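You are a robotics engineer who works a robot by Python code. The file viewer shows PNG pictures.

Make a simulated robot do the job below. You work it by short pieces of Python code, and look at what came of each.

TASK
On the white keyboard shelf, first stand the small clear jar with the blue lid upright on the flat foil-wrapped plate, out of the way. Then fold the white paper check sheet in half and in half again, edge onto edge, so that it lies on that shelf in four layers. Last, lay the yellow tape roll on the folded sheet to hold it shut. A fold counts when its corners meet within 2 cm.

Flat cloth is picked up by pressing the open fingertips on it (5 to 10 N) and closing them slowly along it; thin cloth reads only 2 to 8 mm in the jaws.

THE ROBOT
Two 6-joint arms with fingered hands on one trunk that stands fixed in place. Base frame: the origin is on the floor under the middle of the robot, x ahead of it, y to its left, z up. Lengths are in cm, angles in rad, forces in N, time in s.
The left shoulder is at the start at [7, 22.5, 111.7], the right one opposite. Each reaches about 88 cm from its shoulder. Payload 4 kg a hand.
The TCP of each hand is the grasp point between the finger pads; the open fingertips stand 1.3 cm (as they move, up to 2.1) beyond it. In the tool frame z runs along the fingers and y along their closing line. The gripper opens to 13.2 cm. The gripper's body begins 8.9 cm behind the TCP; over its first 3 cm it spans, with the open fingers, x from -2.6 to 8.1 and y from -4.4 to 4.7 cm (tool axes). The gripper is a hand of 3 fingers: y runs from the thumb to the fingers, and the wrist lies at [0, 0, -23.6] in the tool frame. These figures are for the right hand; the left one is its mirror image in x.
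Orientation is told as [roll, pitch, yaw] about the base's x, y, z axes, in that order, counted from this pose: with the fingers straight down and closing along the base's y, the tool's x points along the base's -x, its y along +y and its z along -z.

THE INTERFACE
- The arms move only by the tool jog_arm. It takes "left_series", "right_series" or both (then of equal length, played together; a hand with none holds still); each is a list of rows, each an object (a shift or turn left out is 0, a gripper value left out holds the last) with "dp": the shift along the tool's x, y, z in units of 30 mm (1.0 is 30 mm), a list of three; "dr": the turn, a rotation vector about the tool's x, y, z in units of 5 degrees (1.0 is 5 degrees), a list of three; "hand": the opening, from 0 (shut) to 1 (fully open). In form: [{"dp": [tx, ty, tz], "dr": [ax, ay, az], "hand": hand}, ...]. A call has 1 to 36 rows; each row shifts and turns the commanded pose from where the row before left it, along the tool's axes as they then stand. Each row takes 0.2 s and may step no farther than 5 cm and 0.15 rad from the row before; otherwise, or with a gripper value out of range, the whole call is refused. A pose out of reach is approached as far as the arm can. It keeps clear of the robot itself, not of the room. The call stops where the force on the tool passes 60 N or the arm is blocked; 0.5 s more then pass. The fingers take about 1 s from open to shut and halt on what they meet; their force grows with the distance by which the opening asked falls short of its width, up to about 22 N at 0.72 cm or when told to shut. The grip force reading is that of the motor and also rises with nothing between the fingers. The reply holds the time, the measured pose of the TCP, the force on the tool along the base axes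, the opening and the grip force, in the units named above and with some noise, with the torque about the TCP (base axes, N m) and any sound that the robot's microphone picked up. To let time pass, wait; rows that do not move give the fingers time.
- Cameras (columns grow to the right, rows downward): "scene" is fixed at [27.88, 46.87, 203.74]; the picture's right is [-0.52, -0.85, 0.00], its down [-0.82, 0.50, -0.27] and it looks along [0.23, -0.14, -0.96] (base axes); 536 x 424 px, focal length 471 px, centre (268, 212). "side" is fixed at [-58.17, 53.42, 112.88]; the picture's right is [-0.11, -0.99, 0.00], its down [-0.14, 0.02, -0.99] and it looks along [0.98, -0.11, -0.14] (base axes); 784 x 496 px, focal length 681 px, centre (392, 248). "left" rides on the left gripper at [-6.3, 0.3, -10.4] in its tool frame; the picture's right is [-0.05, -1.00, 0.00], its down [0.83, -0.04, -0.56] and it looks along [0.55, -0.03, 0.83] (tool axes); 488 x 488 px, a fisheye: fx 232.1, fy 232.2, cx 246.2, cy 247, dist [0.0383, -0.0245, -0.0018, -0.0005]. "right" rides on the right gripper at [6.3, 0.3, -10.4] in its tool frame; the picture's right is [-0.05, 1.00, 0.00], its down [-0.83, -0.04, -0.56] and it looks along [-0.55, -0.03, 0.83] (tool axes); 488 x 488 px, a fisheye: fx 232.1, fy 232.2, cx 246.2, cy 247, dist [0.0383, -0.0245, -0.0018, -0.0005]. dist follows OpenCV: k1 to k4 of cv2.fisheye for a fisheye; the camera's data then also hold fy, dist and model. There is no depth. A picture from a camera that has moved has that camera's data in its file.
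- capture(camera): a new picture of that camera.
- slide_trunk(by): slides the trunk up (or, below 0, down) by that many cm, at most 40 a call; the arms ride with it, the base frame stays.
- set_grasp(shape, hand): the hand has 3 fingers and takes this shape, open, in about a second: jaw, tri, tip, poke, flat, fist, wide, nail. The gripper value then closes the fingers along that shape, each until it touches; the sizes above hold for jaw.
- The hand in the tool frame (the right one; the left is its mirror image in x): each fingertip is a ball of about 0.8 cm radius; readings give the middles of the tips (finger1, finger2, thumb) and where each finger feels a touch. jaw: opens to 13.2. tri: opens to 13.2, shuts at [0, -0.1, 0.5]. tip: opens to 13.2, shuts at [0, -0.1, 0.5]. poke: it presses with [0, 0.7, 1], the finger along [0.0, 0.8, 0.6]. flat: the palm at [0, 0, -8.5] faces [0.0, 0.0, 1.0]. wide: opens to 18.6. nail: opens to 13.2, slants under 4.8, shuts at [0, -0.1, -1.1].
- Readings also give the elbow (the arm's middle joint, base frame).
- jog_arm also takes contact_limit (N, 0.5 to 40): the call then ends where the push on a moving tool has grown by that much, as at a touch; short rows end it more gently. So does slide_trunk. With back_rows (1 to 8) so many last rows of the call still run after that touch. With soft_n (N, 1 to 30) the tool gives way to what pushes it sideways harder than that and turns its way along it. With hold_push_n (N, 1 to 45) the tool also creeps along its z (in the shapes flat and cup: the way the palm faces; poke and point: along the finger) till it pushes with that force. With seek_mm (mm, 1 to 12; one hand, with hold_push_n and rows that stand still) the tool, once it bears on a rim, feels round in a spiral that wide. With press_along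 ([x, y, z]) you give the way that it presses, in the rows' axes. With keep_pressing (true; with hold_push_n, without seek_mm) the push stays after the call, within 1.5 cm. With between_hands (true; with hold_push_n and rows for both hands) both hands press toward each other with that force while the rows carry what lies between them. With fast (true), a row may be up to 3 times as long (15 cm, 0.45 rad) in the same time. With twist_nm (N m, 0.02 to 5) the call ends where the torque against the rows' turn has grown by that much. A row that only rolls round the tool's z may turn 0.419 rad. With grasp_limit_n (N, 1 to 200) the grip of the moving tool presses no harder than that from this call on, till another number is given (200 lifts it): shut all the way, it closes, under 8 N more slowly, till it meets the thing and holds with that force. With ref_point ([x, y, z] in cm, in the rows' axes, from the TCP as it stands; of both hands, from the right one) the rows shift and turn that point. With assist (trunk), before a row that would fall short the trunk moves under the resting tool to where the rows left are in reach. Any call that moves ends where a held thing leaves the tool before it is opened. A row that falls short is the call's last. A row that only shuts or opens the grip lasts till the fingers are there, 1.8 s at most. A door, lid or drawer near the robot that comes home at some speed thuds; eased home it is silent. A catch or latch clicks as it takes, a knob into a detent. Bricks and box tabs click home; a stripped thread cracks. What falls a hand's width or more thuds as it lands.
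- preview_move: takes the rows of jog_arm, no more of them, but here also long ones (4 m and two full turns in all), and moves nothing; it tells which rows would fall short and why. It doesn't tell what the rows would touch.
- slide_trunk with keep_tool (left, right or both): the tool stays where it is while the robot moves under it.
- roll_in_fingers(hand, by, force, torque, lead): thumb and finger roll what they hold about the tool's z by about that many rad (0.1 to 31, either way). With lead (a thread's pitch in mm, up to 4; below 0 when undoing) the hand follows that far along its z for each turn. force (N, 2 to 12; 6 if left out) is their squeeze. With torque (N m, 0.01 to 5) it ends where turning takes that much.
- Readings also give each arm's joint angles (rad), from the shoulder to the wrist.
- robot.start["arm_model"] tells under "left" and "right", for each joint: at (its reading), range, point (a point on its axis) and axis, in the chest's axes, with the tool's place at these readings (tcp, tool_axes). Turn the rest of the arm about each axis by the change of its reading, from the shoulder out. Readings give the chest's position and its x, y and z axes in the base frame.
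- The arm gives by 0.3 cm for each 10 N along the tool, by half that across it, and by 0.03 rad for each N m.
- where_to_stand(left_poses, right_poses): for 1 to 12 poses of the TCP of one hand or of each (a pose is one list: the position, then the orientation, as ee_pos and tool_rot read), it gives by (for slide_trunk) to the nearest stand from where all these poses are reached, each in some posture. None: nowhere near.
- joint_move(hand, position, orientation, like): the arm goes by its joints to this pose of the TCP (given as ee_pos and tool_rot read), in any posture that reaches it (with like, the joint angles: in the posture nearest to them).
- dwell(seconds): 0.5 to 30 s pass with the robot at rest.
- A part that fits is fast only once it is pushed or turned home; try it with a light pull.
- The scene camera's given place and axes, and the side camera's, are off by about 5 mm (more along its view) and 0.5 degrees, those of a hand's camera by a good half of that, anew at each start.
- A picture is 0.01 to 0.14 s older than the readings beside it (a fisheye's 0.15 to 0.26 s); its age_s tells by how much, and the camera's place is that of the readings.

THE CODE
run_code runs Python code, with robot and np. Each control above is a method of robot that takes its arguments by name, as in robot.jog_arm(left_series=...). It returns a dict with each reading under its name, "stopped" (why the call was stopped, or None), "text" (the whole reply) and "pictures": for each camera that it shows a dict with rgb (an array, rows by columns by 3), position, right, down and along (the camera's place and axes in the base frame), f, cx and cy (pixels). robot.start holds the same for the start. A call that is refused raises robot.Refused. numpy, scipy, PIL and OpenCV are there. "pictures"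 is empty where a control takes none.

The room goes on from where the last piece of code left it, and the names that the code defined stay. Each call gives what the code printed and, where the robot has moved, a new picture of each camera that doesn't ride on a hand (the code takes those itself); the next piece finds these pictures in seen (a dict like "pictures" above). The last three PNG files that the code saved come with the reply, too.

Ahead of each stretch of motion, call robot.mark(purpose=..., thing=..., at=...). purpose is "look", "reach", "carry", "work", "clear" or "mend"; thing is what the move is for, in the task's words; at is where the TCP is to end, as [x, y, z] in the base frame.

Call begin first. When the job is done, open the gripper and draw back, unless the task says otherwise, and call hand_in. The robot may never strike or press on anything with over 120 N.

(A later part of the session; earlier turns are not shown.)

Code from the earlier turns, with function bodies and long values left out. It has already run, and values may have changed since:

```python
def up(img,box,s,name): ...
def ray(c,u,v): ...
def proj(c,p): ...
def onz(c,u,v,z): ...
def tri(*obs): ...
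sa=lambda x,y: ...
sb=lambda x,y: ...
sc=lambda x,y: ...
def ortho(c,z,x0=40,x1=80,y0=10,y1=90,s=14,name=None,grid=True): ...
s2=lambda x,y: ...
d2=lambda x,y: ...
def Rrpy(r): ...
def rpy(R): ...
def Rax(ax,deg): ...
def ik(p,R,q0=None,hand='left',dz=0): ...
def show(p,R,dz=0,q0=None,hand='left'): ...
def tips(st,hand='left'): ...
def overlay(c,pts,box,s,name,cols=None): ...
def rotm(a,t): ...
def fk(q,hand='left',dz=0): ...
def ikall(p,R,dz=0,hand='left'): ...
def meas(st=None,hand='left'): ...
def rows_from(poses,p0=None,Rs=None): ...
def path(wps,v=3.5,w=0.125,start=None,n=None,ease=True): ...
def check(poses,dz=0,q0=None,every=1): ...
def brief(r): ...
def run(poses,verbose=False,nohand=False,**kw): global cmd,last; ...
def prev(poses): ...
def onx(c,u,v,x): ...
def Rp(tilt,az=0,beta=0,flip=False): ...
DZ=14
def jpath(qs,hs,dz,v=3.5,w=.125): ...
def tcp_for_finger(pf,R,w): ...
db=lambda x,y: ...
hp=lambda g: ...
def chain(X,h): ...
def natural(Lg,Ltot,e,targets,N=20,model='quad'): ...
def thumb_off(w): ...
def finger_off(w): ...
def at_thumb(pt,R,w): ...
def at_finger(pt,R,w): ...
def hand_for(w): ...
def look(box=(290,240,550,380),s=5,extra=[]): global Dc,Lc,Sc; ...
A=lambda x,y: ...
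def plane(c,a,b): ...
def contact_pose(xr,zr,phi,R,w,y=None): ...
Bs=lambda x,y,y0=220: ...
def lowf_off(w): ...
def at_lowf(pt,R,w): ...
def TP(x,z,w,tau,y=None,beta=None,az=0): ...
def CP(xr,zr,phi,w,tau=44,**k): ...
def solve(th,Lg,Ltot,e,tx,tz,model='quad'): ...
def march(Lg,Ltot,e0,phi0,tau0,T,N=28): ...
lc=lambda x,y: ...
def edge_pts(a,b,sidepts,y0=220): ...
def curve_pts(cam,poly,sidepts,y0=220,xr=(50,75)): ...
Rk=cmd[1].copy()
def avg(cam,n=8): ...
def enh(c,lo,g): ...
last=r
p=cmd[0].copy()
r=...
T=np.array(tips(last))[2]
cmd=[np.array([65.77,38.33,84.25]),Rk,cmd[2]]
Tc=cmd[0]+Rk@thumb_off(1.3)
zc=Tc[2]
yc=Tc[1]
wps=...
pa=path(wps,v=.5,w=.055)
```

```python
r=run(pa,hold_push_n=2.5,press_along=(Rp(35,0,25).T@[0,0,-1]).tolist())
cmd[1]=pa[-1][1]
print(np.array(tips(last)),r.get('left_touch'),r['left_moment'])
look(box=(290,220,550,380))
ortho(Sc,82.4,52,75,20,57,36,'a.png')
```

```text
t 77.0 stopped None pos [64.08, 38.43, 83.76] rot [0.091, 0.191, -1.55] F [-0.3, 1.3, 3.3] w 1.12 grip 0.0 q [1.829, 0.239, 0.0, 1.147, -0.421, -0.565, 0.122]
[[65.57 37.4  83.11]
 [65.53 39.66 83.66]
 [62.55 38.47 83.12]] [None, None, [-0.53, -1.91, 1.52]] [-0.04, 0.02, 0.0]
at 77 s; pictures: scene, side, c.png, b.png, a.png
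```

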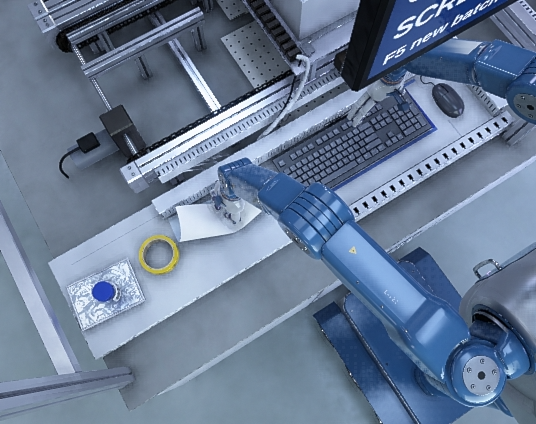

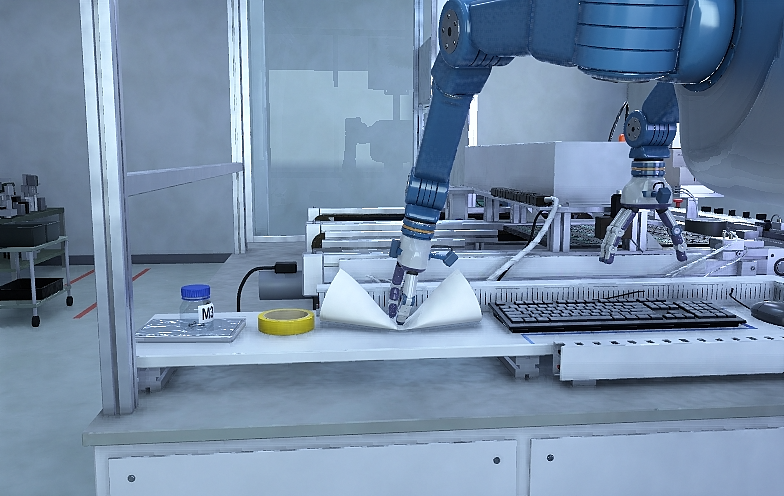

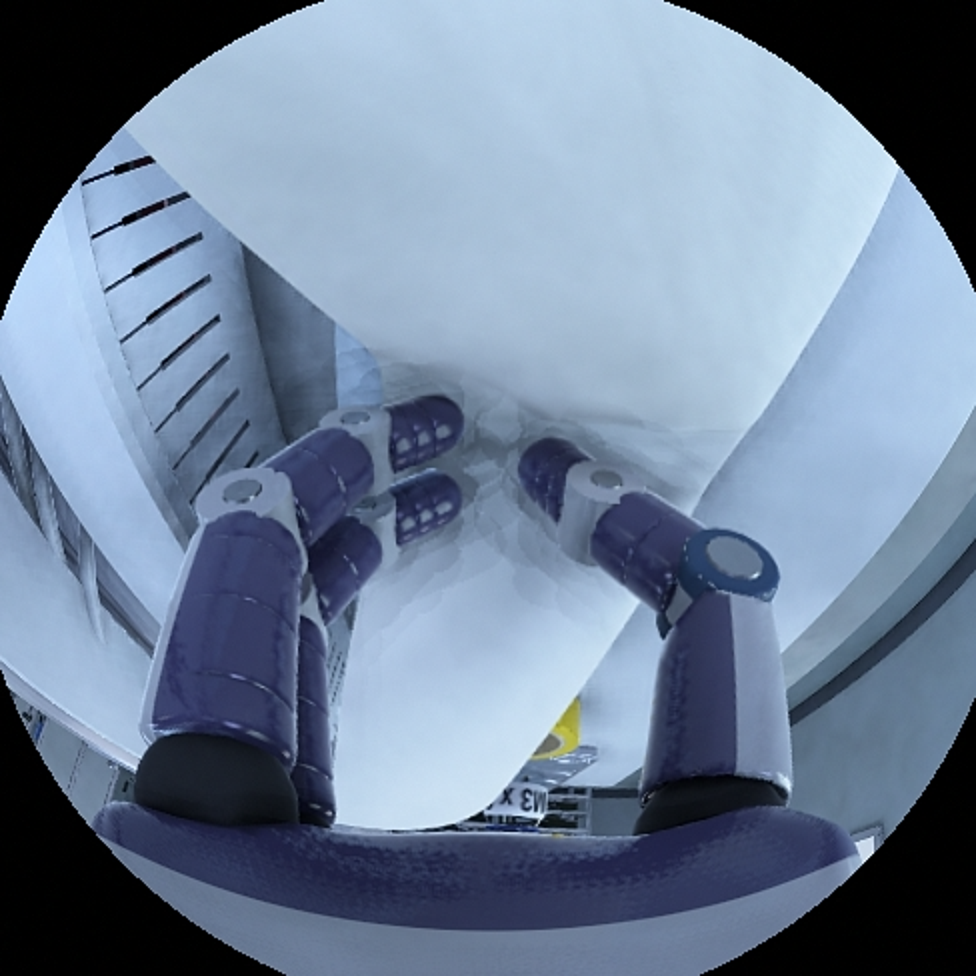

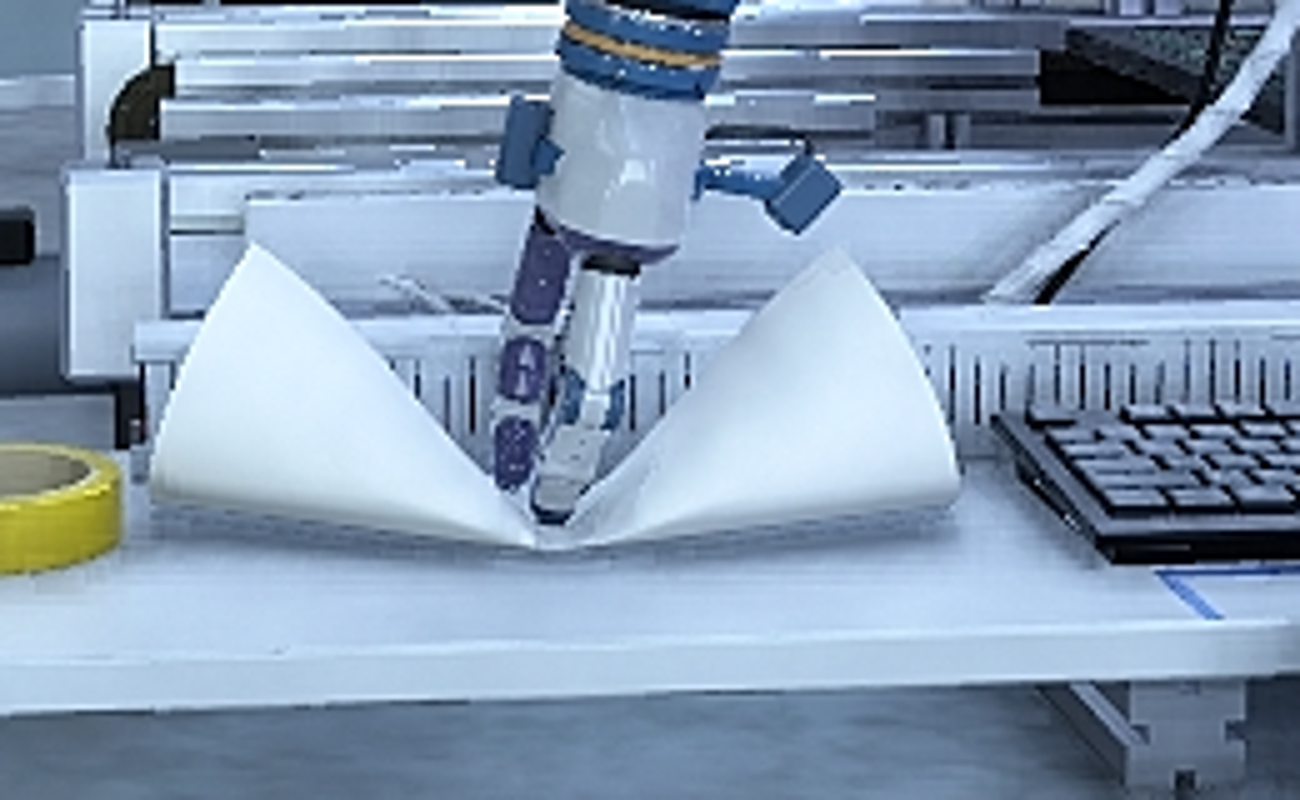

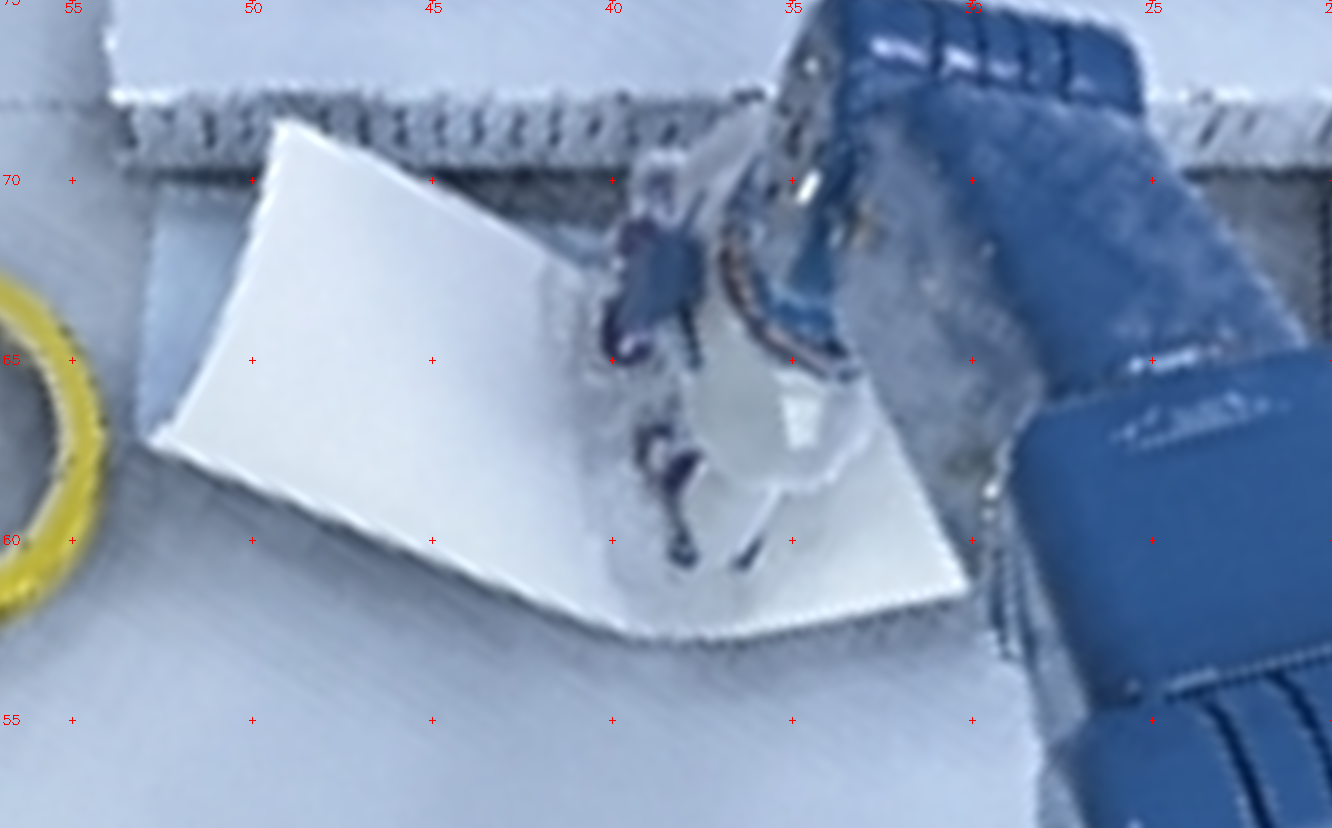

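```python
La=avg('left')
ortho(enh(La,90,1.7),82.2,54,73,28,48,50,'a.png')
print('bottom edge',[onz(*lc(*p),82.05) for p in ((337,322),(335,400))],'top edge',[onz(*lc(*p),82.25) for p in ((380,375),(381,398))],'crease',[onz(*lc(*p),82.15) for p in ((750,430),(728,462),(702,497))])
print('FL',onz(*A(188,400),82))
```

```text
bottom edge [array([68.46, 34.94, 82.05]), array([68.88, 37.43, 82.05])] top edge [array([67.33, 36.38, 82.25]), array([67.37, 37.12, 82.25])] crease [array([56.86, 36.77, 82.15]), array([57.08, 38.03, 82.15]), array([57.39, 39.56, 82.15])]
FL [69.76 52.83 82.  ]
at 77 s; pictures: a.png
```

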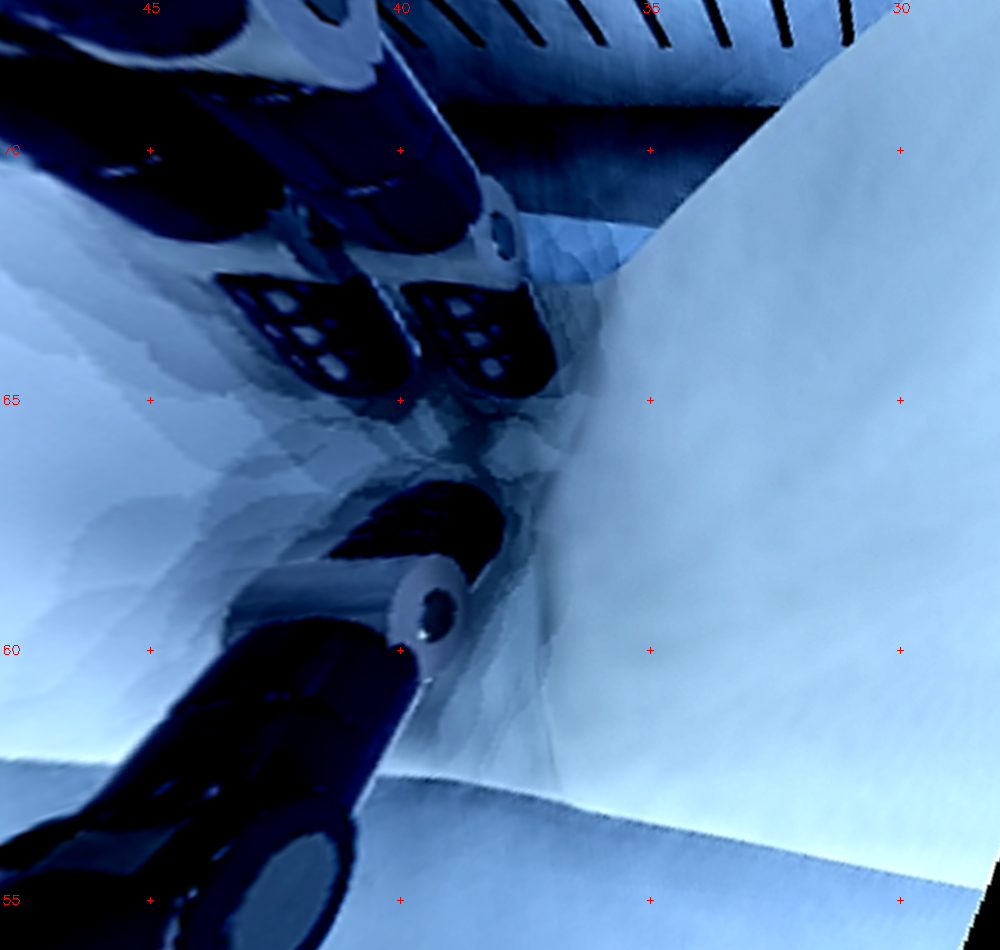

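```python
up(enh(La,80,2.0)['rgb'],(140,135,220,215),14,'a.png')
up(enh(La,130,2.6)['rgb'],(300,170,410,290),10,'b.png')
Da=avg('side'); Sa=avg('scene')
print('NL',tri(A(213,331),Bs(254,244)))
for xx in (65,66,67,68): print('NR',onx(*Bs(841,251),xx))
print('side ends',onx(*Bs(151,495),62),onx(*Bs(960,490),59.5))
up(Sa['rgb'],(150,170,290,260),8,'c.png')
```

```text
NL (array([69.  , 49.16, 91.35]), [0.47, 0.47])
NR [65.   26.99 91.32]
NR [66.   26.77 91.15]
NR [67.   26.56 90.97]
NR [68.   26.34 90.8 ]
side ends [62.   52.74 83.45] [59.5  23.67 83.43]
at 77 s; pictures: a.png, b.png, c.png
```

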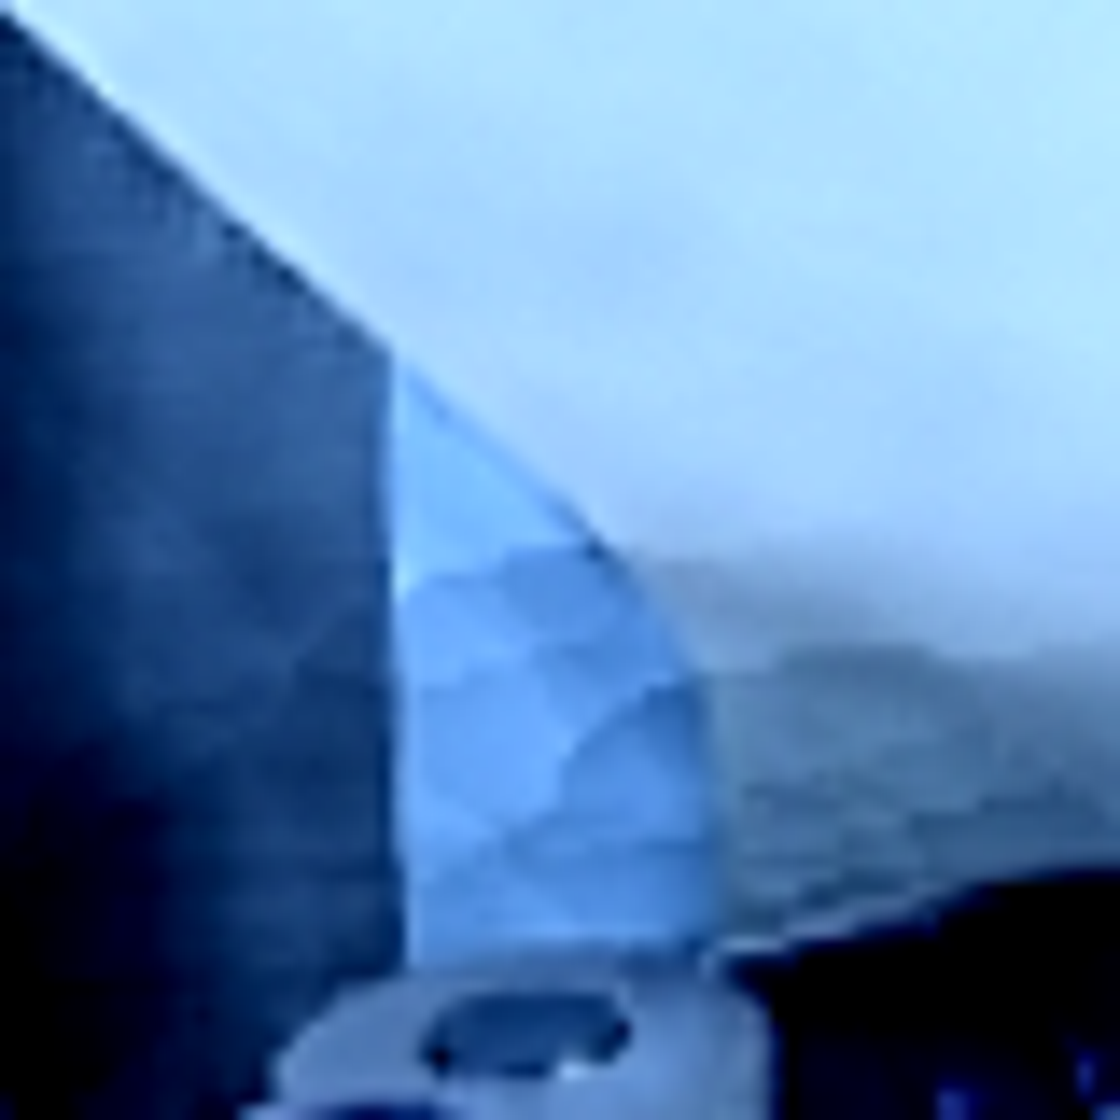

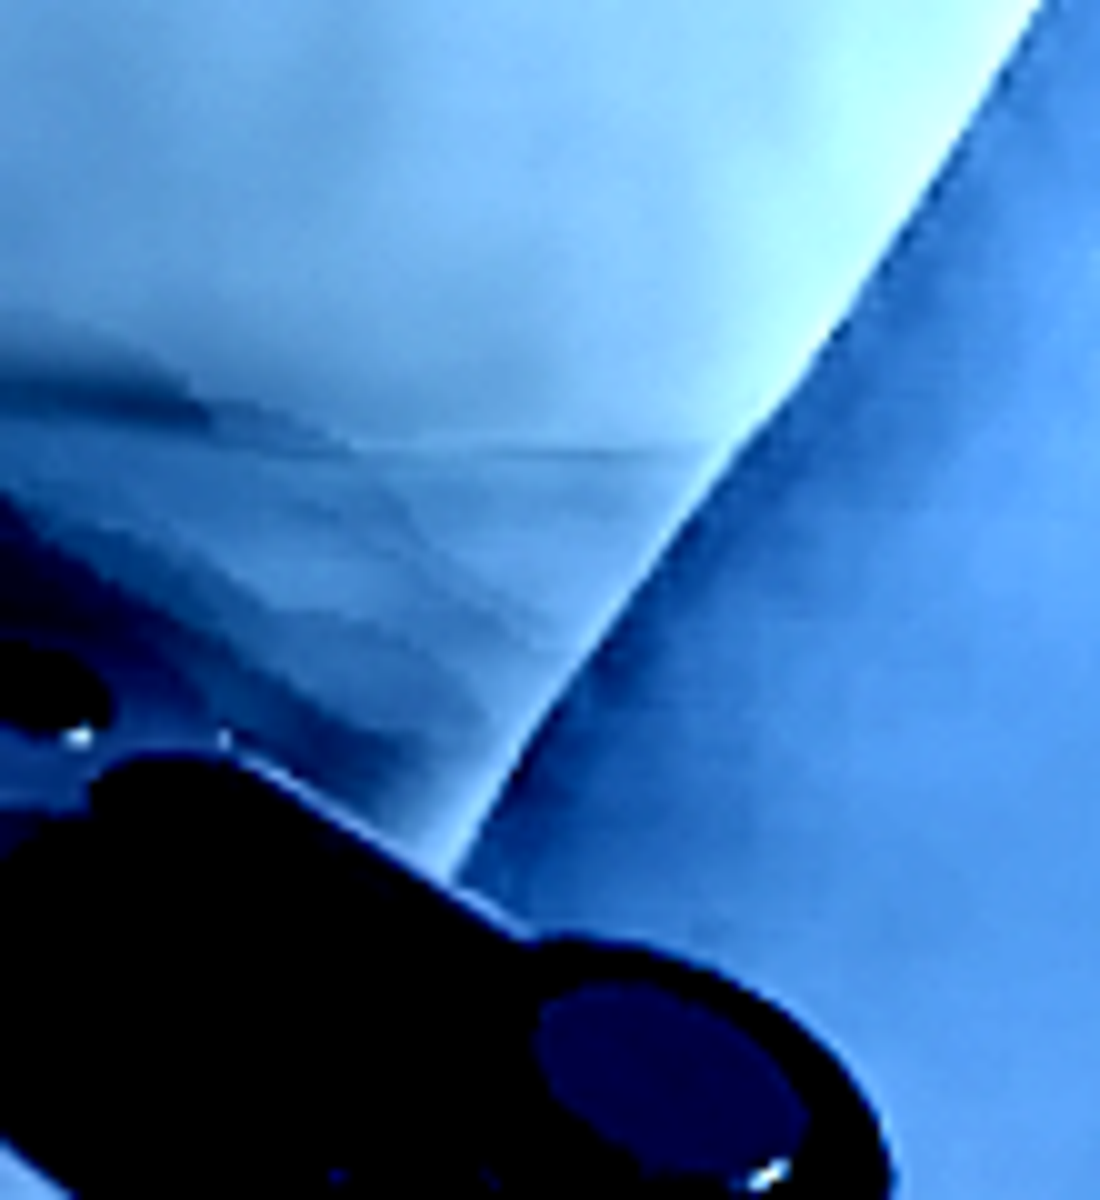

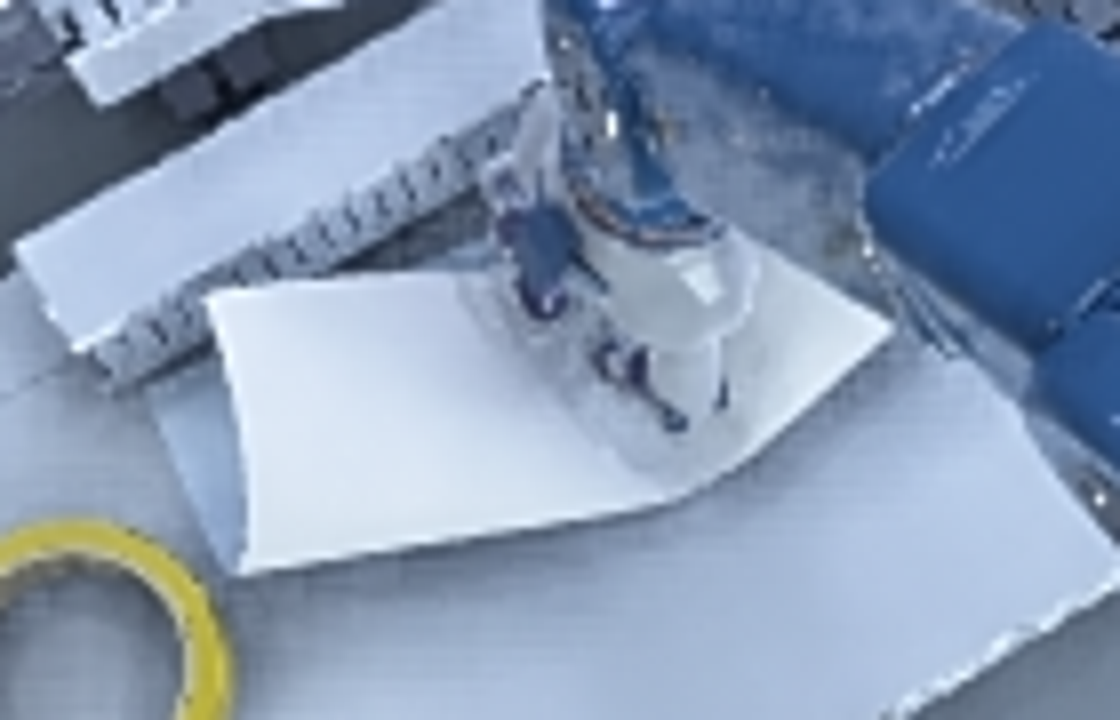

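```python
print(cmd[0],rpy(cmd[1]))
def FP(pt,w,tau,beta,az=0,fx=-1.2):
    R=Rp(tau,az,beta); return (np.array(pt,float)-R@np.array([fx,w/2+.78,.48]),R,hand_for(w))
cmd[2]=hand_for(1.3)
F=cmd[0]+cmd[1]@lowf_off(1.3); print(F)
pa=[FP(F,w,t,11) for w,t in ((1.3,3.5),(1.8,2.4),(2.5,2.0),(3.2,1.8),(3.9,1.7),(4.5,1.7),(5.0,2.0),(5.0,3.0),(5.0,3.6))]
r=run(pa,hold_push_n=3); cmd[1]=pa[-1][1]
print(np.array(tips(last)),r.get('left_touch'),r['left_moment'])
look(box=(290,220,550,380))
ortho(Lc,82.2,52,73,28,48,45,'a.png')
```

```text
[64.08 38.43 83.76] [ 0.09  0.19 -1.55]
[65.57 37.34 83.19]
t 79.4 stopped None pos [62.12, 38.38, 83.65] rot [0.056, 0.19, -1.561] F [-1.5, 0.4, 6.8] w 4.78 grip 0.1 q [1.854, 0.251, 0.0, 1.21, -0.452, -0.564, 0.136]
[[65.67 37.27 83.08]
 [64.95 39.69 83.56]
 [58.89 38.48 83.03]] [None, None, [-0.45, -3.6, 1.31]] [-0.02, 0.27, -0.02]
at 79 s; pictures: scene, side, c.png, b.png, a.png
```

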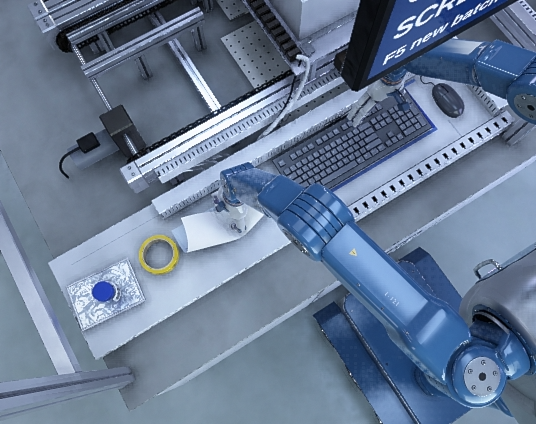

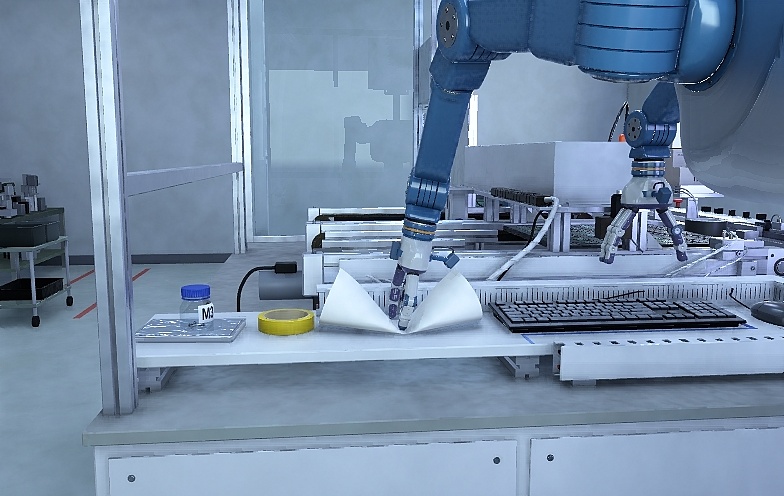

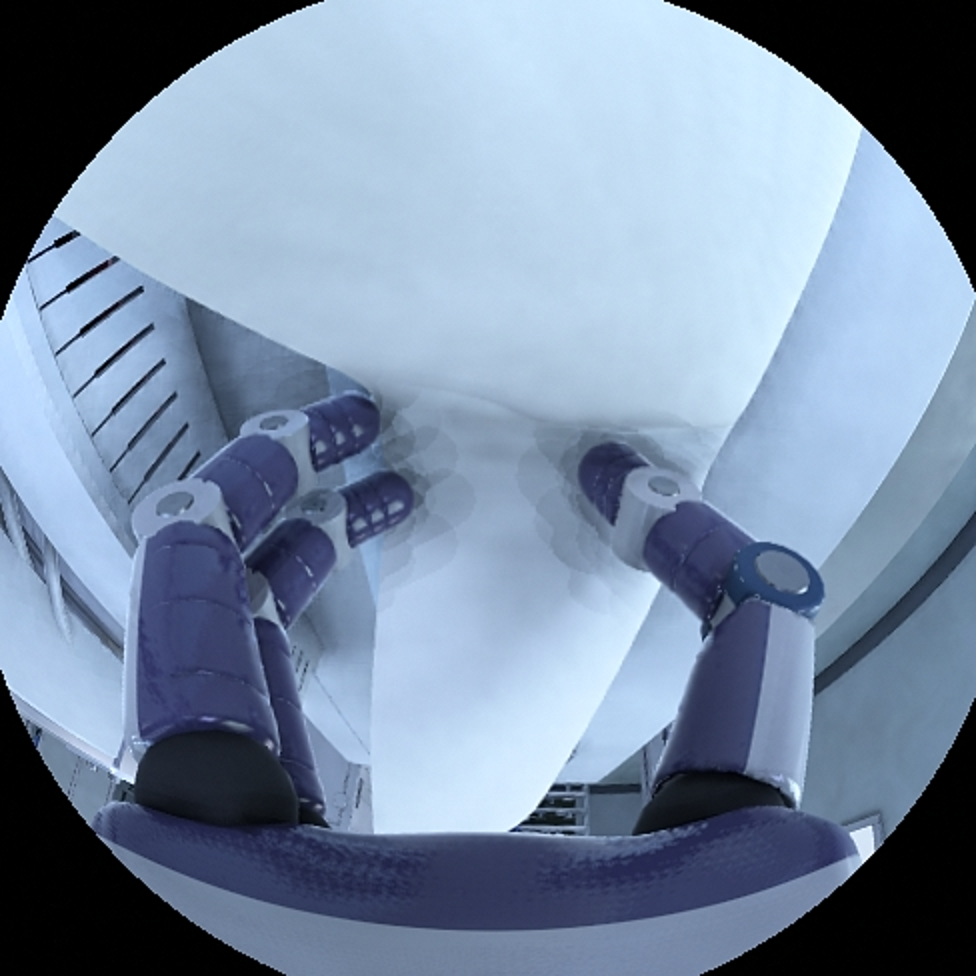

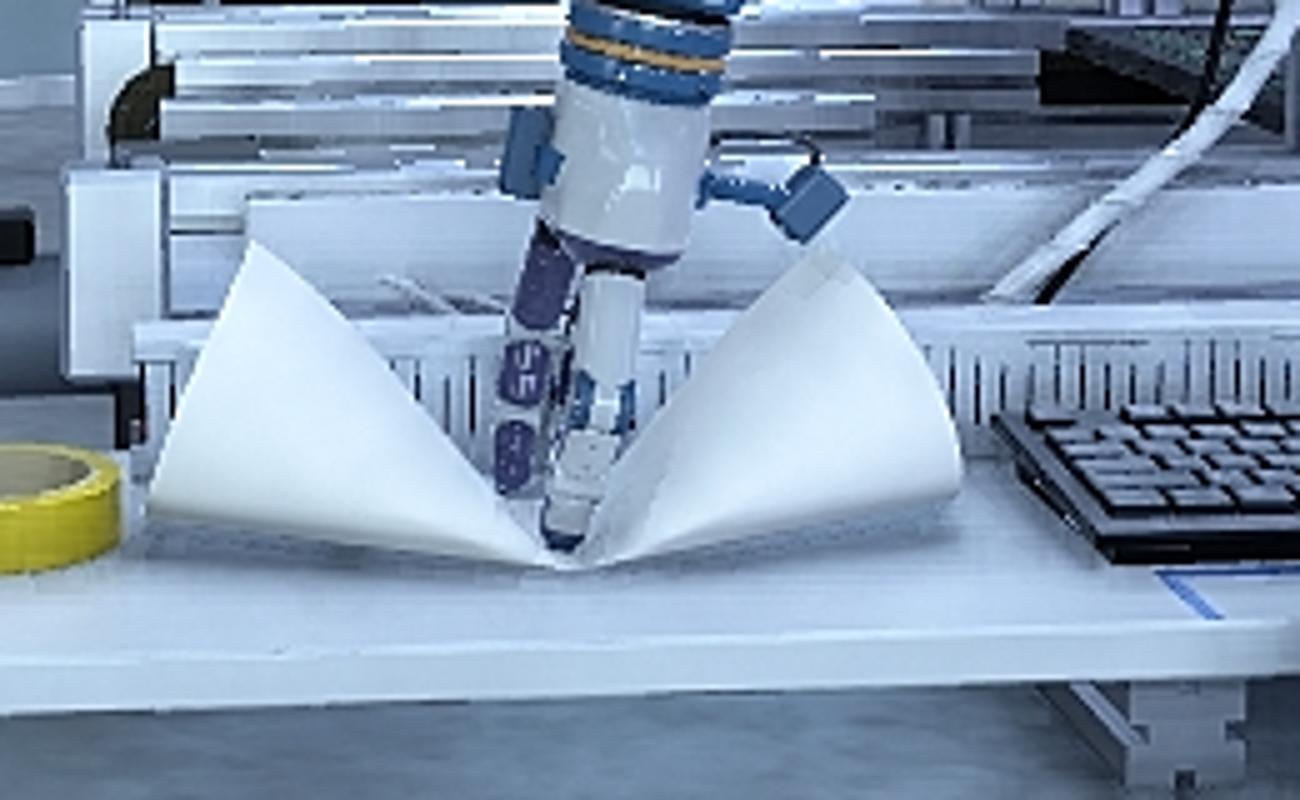

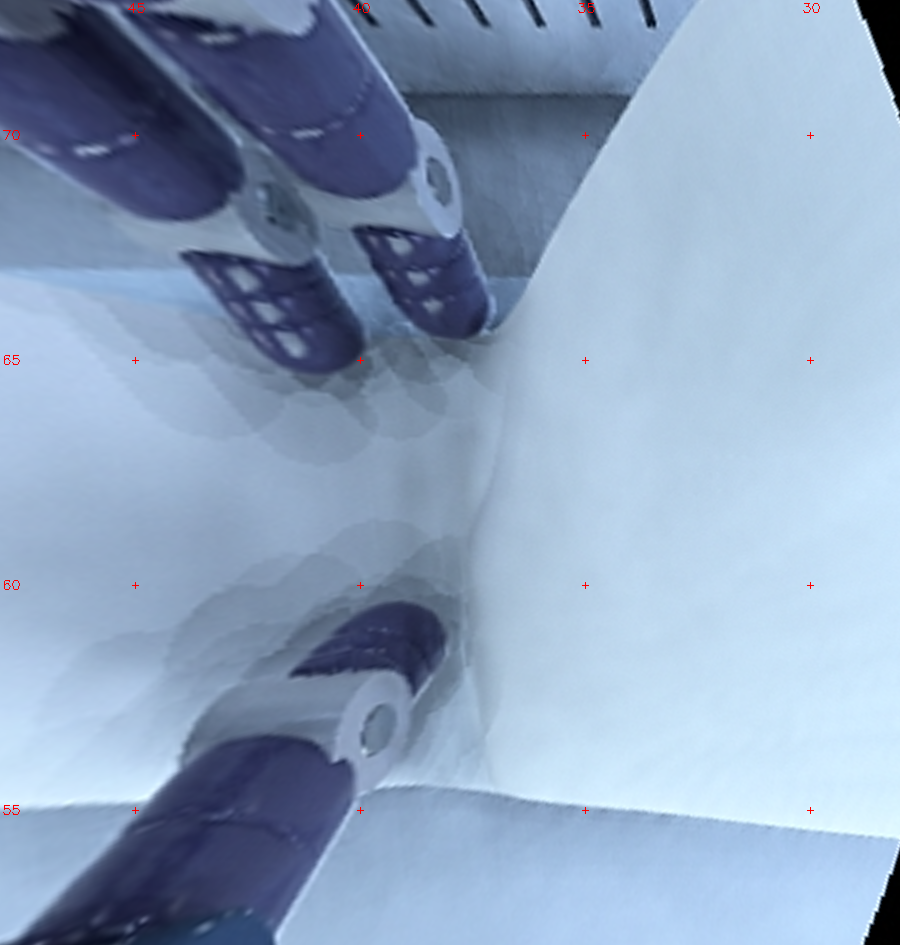

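```python
F=cmd[0]+cmd[1]@lowf_off(5.0); F[2]=82.8; print(F)
pa=[FP(F+[0,0,.15],5.0,1.2,11),FP(F,5.0,-1.2,11),FP(F,5.0,-1.8,11)]+[FP(F,w,t,11) for w,t in ((5.5,-1.8),(6.0,-1.7),(6.5,-1.6),(7.0,-1.4),(7.0,-.6),(7.0,.6))]
r=run(pa,hold_push_n=3); cmd[1]=pa[-1][1]
print(np.array(tips(last)),r.get('left_touch'),r['left_moment'])
look(box=(290,220,550,380))
ortho(Lc,82.2,50,71,28,48,45,'a.png')
```

```text
[65.44 37.29 82.8 ]
t 81.7 stopped None pos [61.32, 38.21, 83.6] rot [0.014, 0.189, -1.57] F [-0.2, -0.3, 1.1] w 7.1 grip 3.8 q [1.855, 0.25, 0.0, 1.211, -0.443, -0.602, 0.12]
[[66.13 37.12 82.93]
 [65.64 39.5  83.4 ]
 [57.01 38.27 83.13]] [[-1.55, 5.04, 1.47], None, None] [-0.03, -0.08, -0.01]
at 82 s; pictures: scene, side, c.png, b.png, a.png
```

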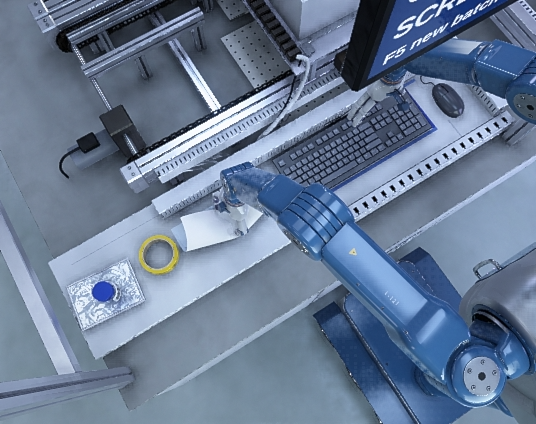

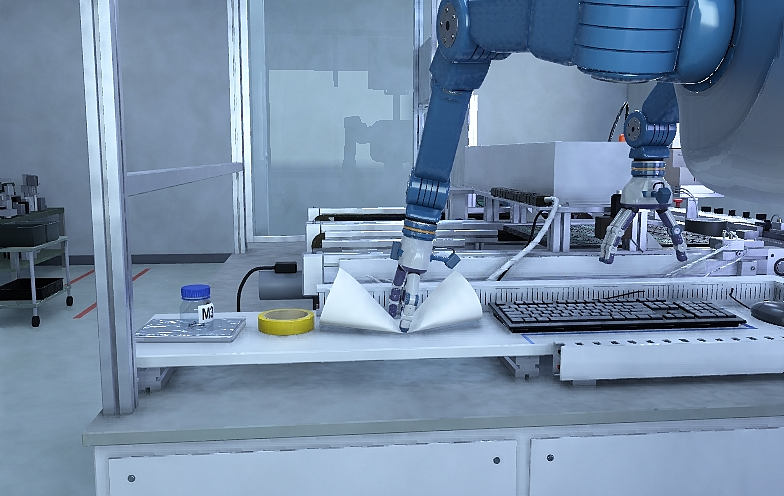

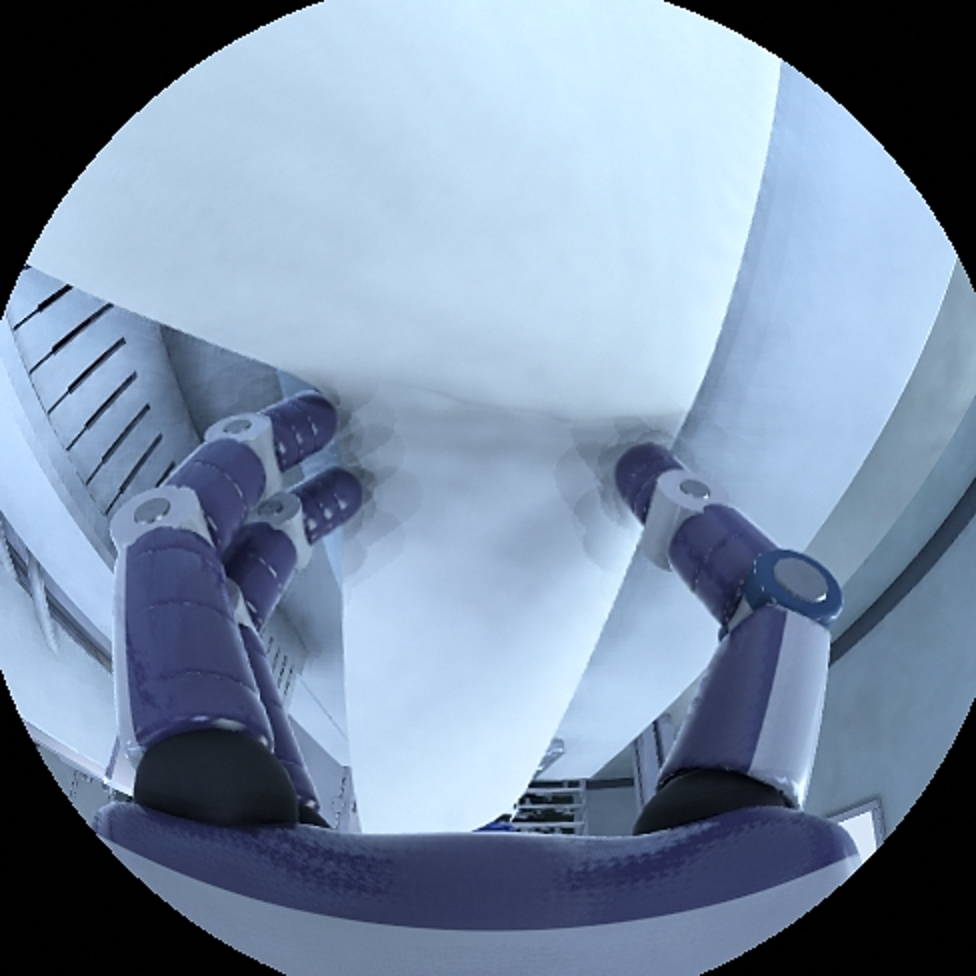

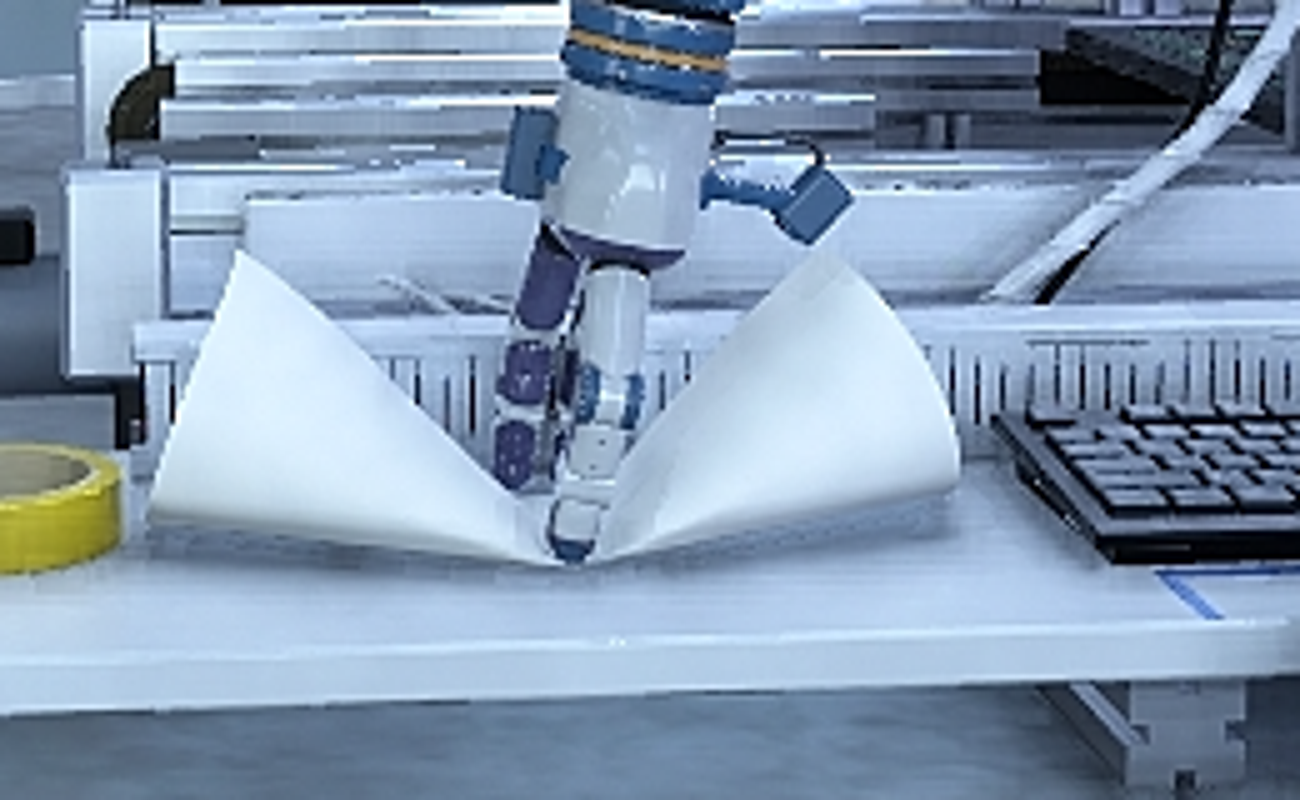

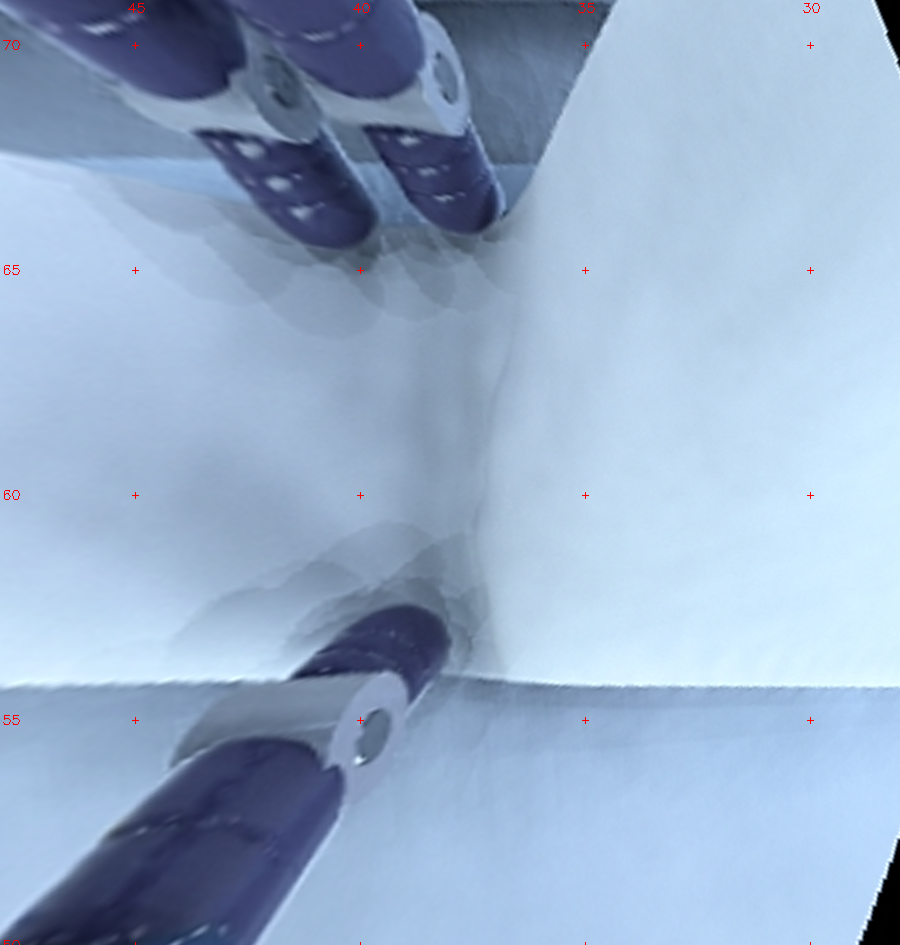

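```python
Tc=cmd[0]+cmd[1]@thumb_off(7.0); print(Tc)
x,y=Tc[0],Tc[1]
wps=[TP(x,83.2,6.0,5,y=y,beta=10),TP(x,83.25,2.5,10,y=y,beta=8,az=12),TP(x,83.25,.8,13,y=y,beta=4,az=45),TP(x,83.2,.8,11,y=y,beta=0,az=78),TP(x,83.15,.8,6,y=y,beta=0,az=86)]
pa=path(wps,v=1,w=.12); print(len(pa)); check(pa,DZ,every=3)
r=run(pa)
print(np.array(tips(last)),r.get('left_touch'),r['left_moment'])
look(box=(290,220,550,380))
ortho(Sc,82.3,50,73,20,57,36,'a.png')
```

```text
[56.9  38.28 83.18]
16
0 [61.05 38.21 83.8 ] q [ 1.9   0.26  1.3  -0.5  -0.53  0.17] dq 0.09 e 0.00 elb [ 40.  31. 132.] wr [ 60.  34. 107.]
3 [58.79 38.71 84.  ] q [ 1.98  0.33  1.51 -0.81 -0.35  0.7 ] dq 0.19 e 0.00 elb [ 39.  33. 134.] wr [ 56.  35. 107.]
6 [58.04 38.99 83.95] q [ 1.98  0.33  1.52 -0.87 -0.36  1.11] dq 0.13 e 0.00 elb [ 39.  33. 134.] wr [ 55.  34. 107.]
9 [57.58 39.22 83.9 ] q [ 1.98  0.32  1.51 -0.83 -0.4   1.4 ] dq 0.08 e 0.00 elb [ 39.  33. 134.] wr [ 55.  34. 107.]
12 [57.23 39.44 83.85] q [ 1.97  0.33  1.48 -0.72 -0.45  1.62] dq 0.07 e 0.00 elb [ 39.  33. 134.] wr [ 56.  35. 107.]
15 [56.99 39.55 83.67] q [ 1.95  0.37  1.41 -0.48 -0.5   1.57] dq 0.05 e 0.00 elb [ 39.  34. 133.] wr [ 57.  37. 107.]
t 85.9 stopped None pos [56.98, 39.73, 83.66] rot [0.096, -0.004, -0.071] F [-1.1, -0.1, 4.1] w 2.76 grip 3.9 q [1.941, 0.375, 0.0, 1.386, -0.443, -0.513, 1.531]
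[[58.4  42.23 83.37]
 [55.95 41.9  83.35]
 [56.83 37.8  83.13]] None [-0.02, 0.03, -0.05]
at 86 s; pictures: scene, side, c.png, b.png, a.png
```

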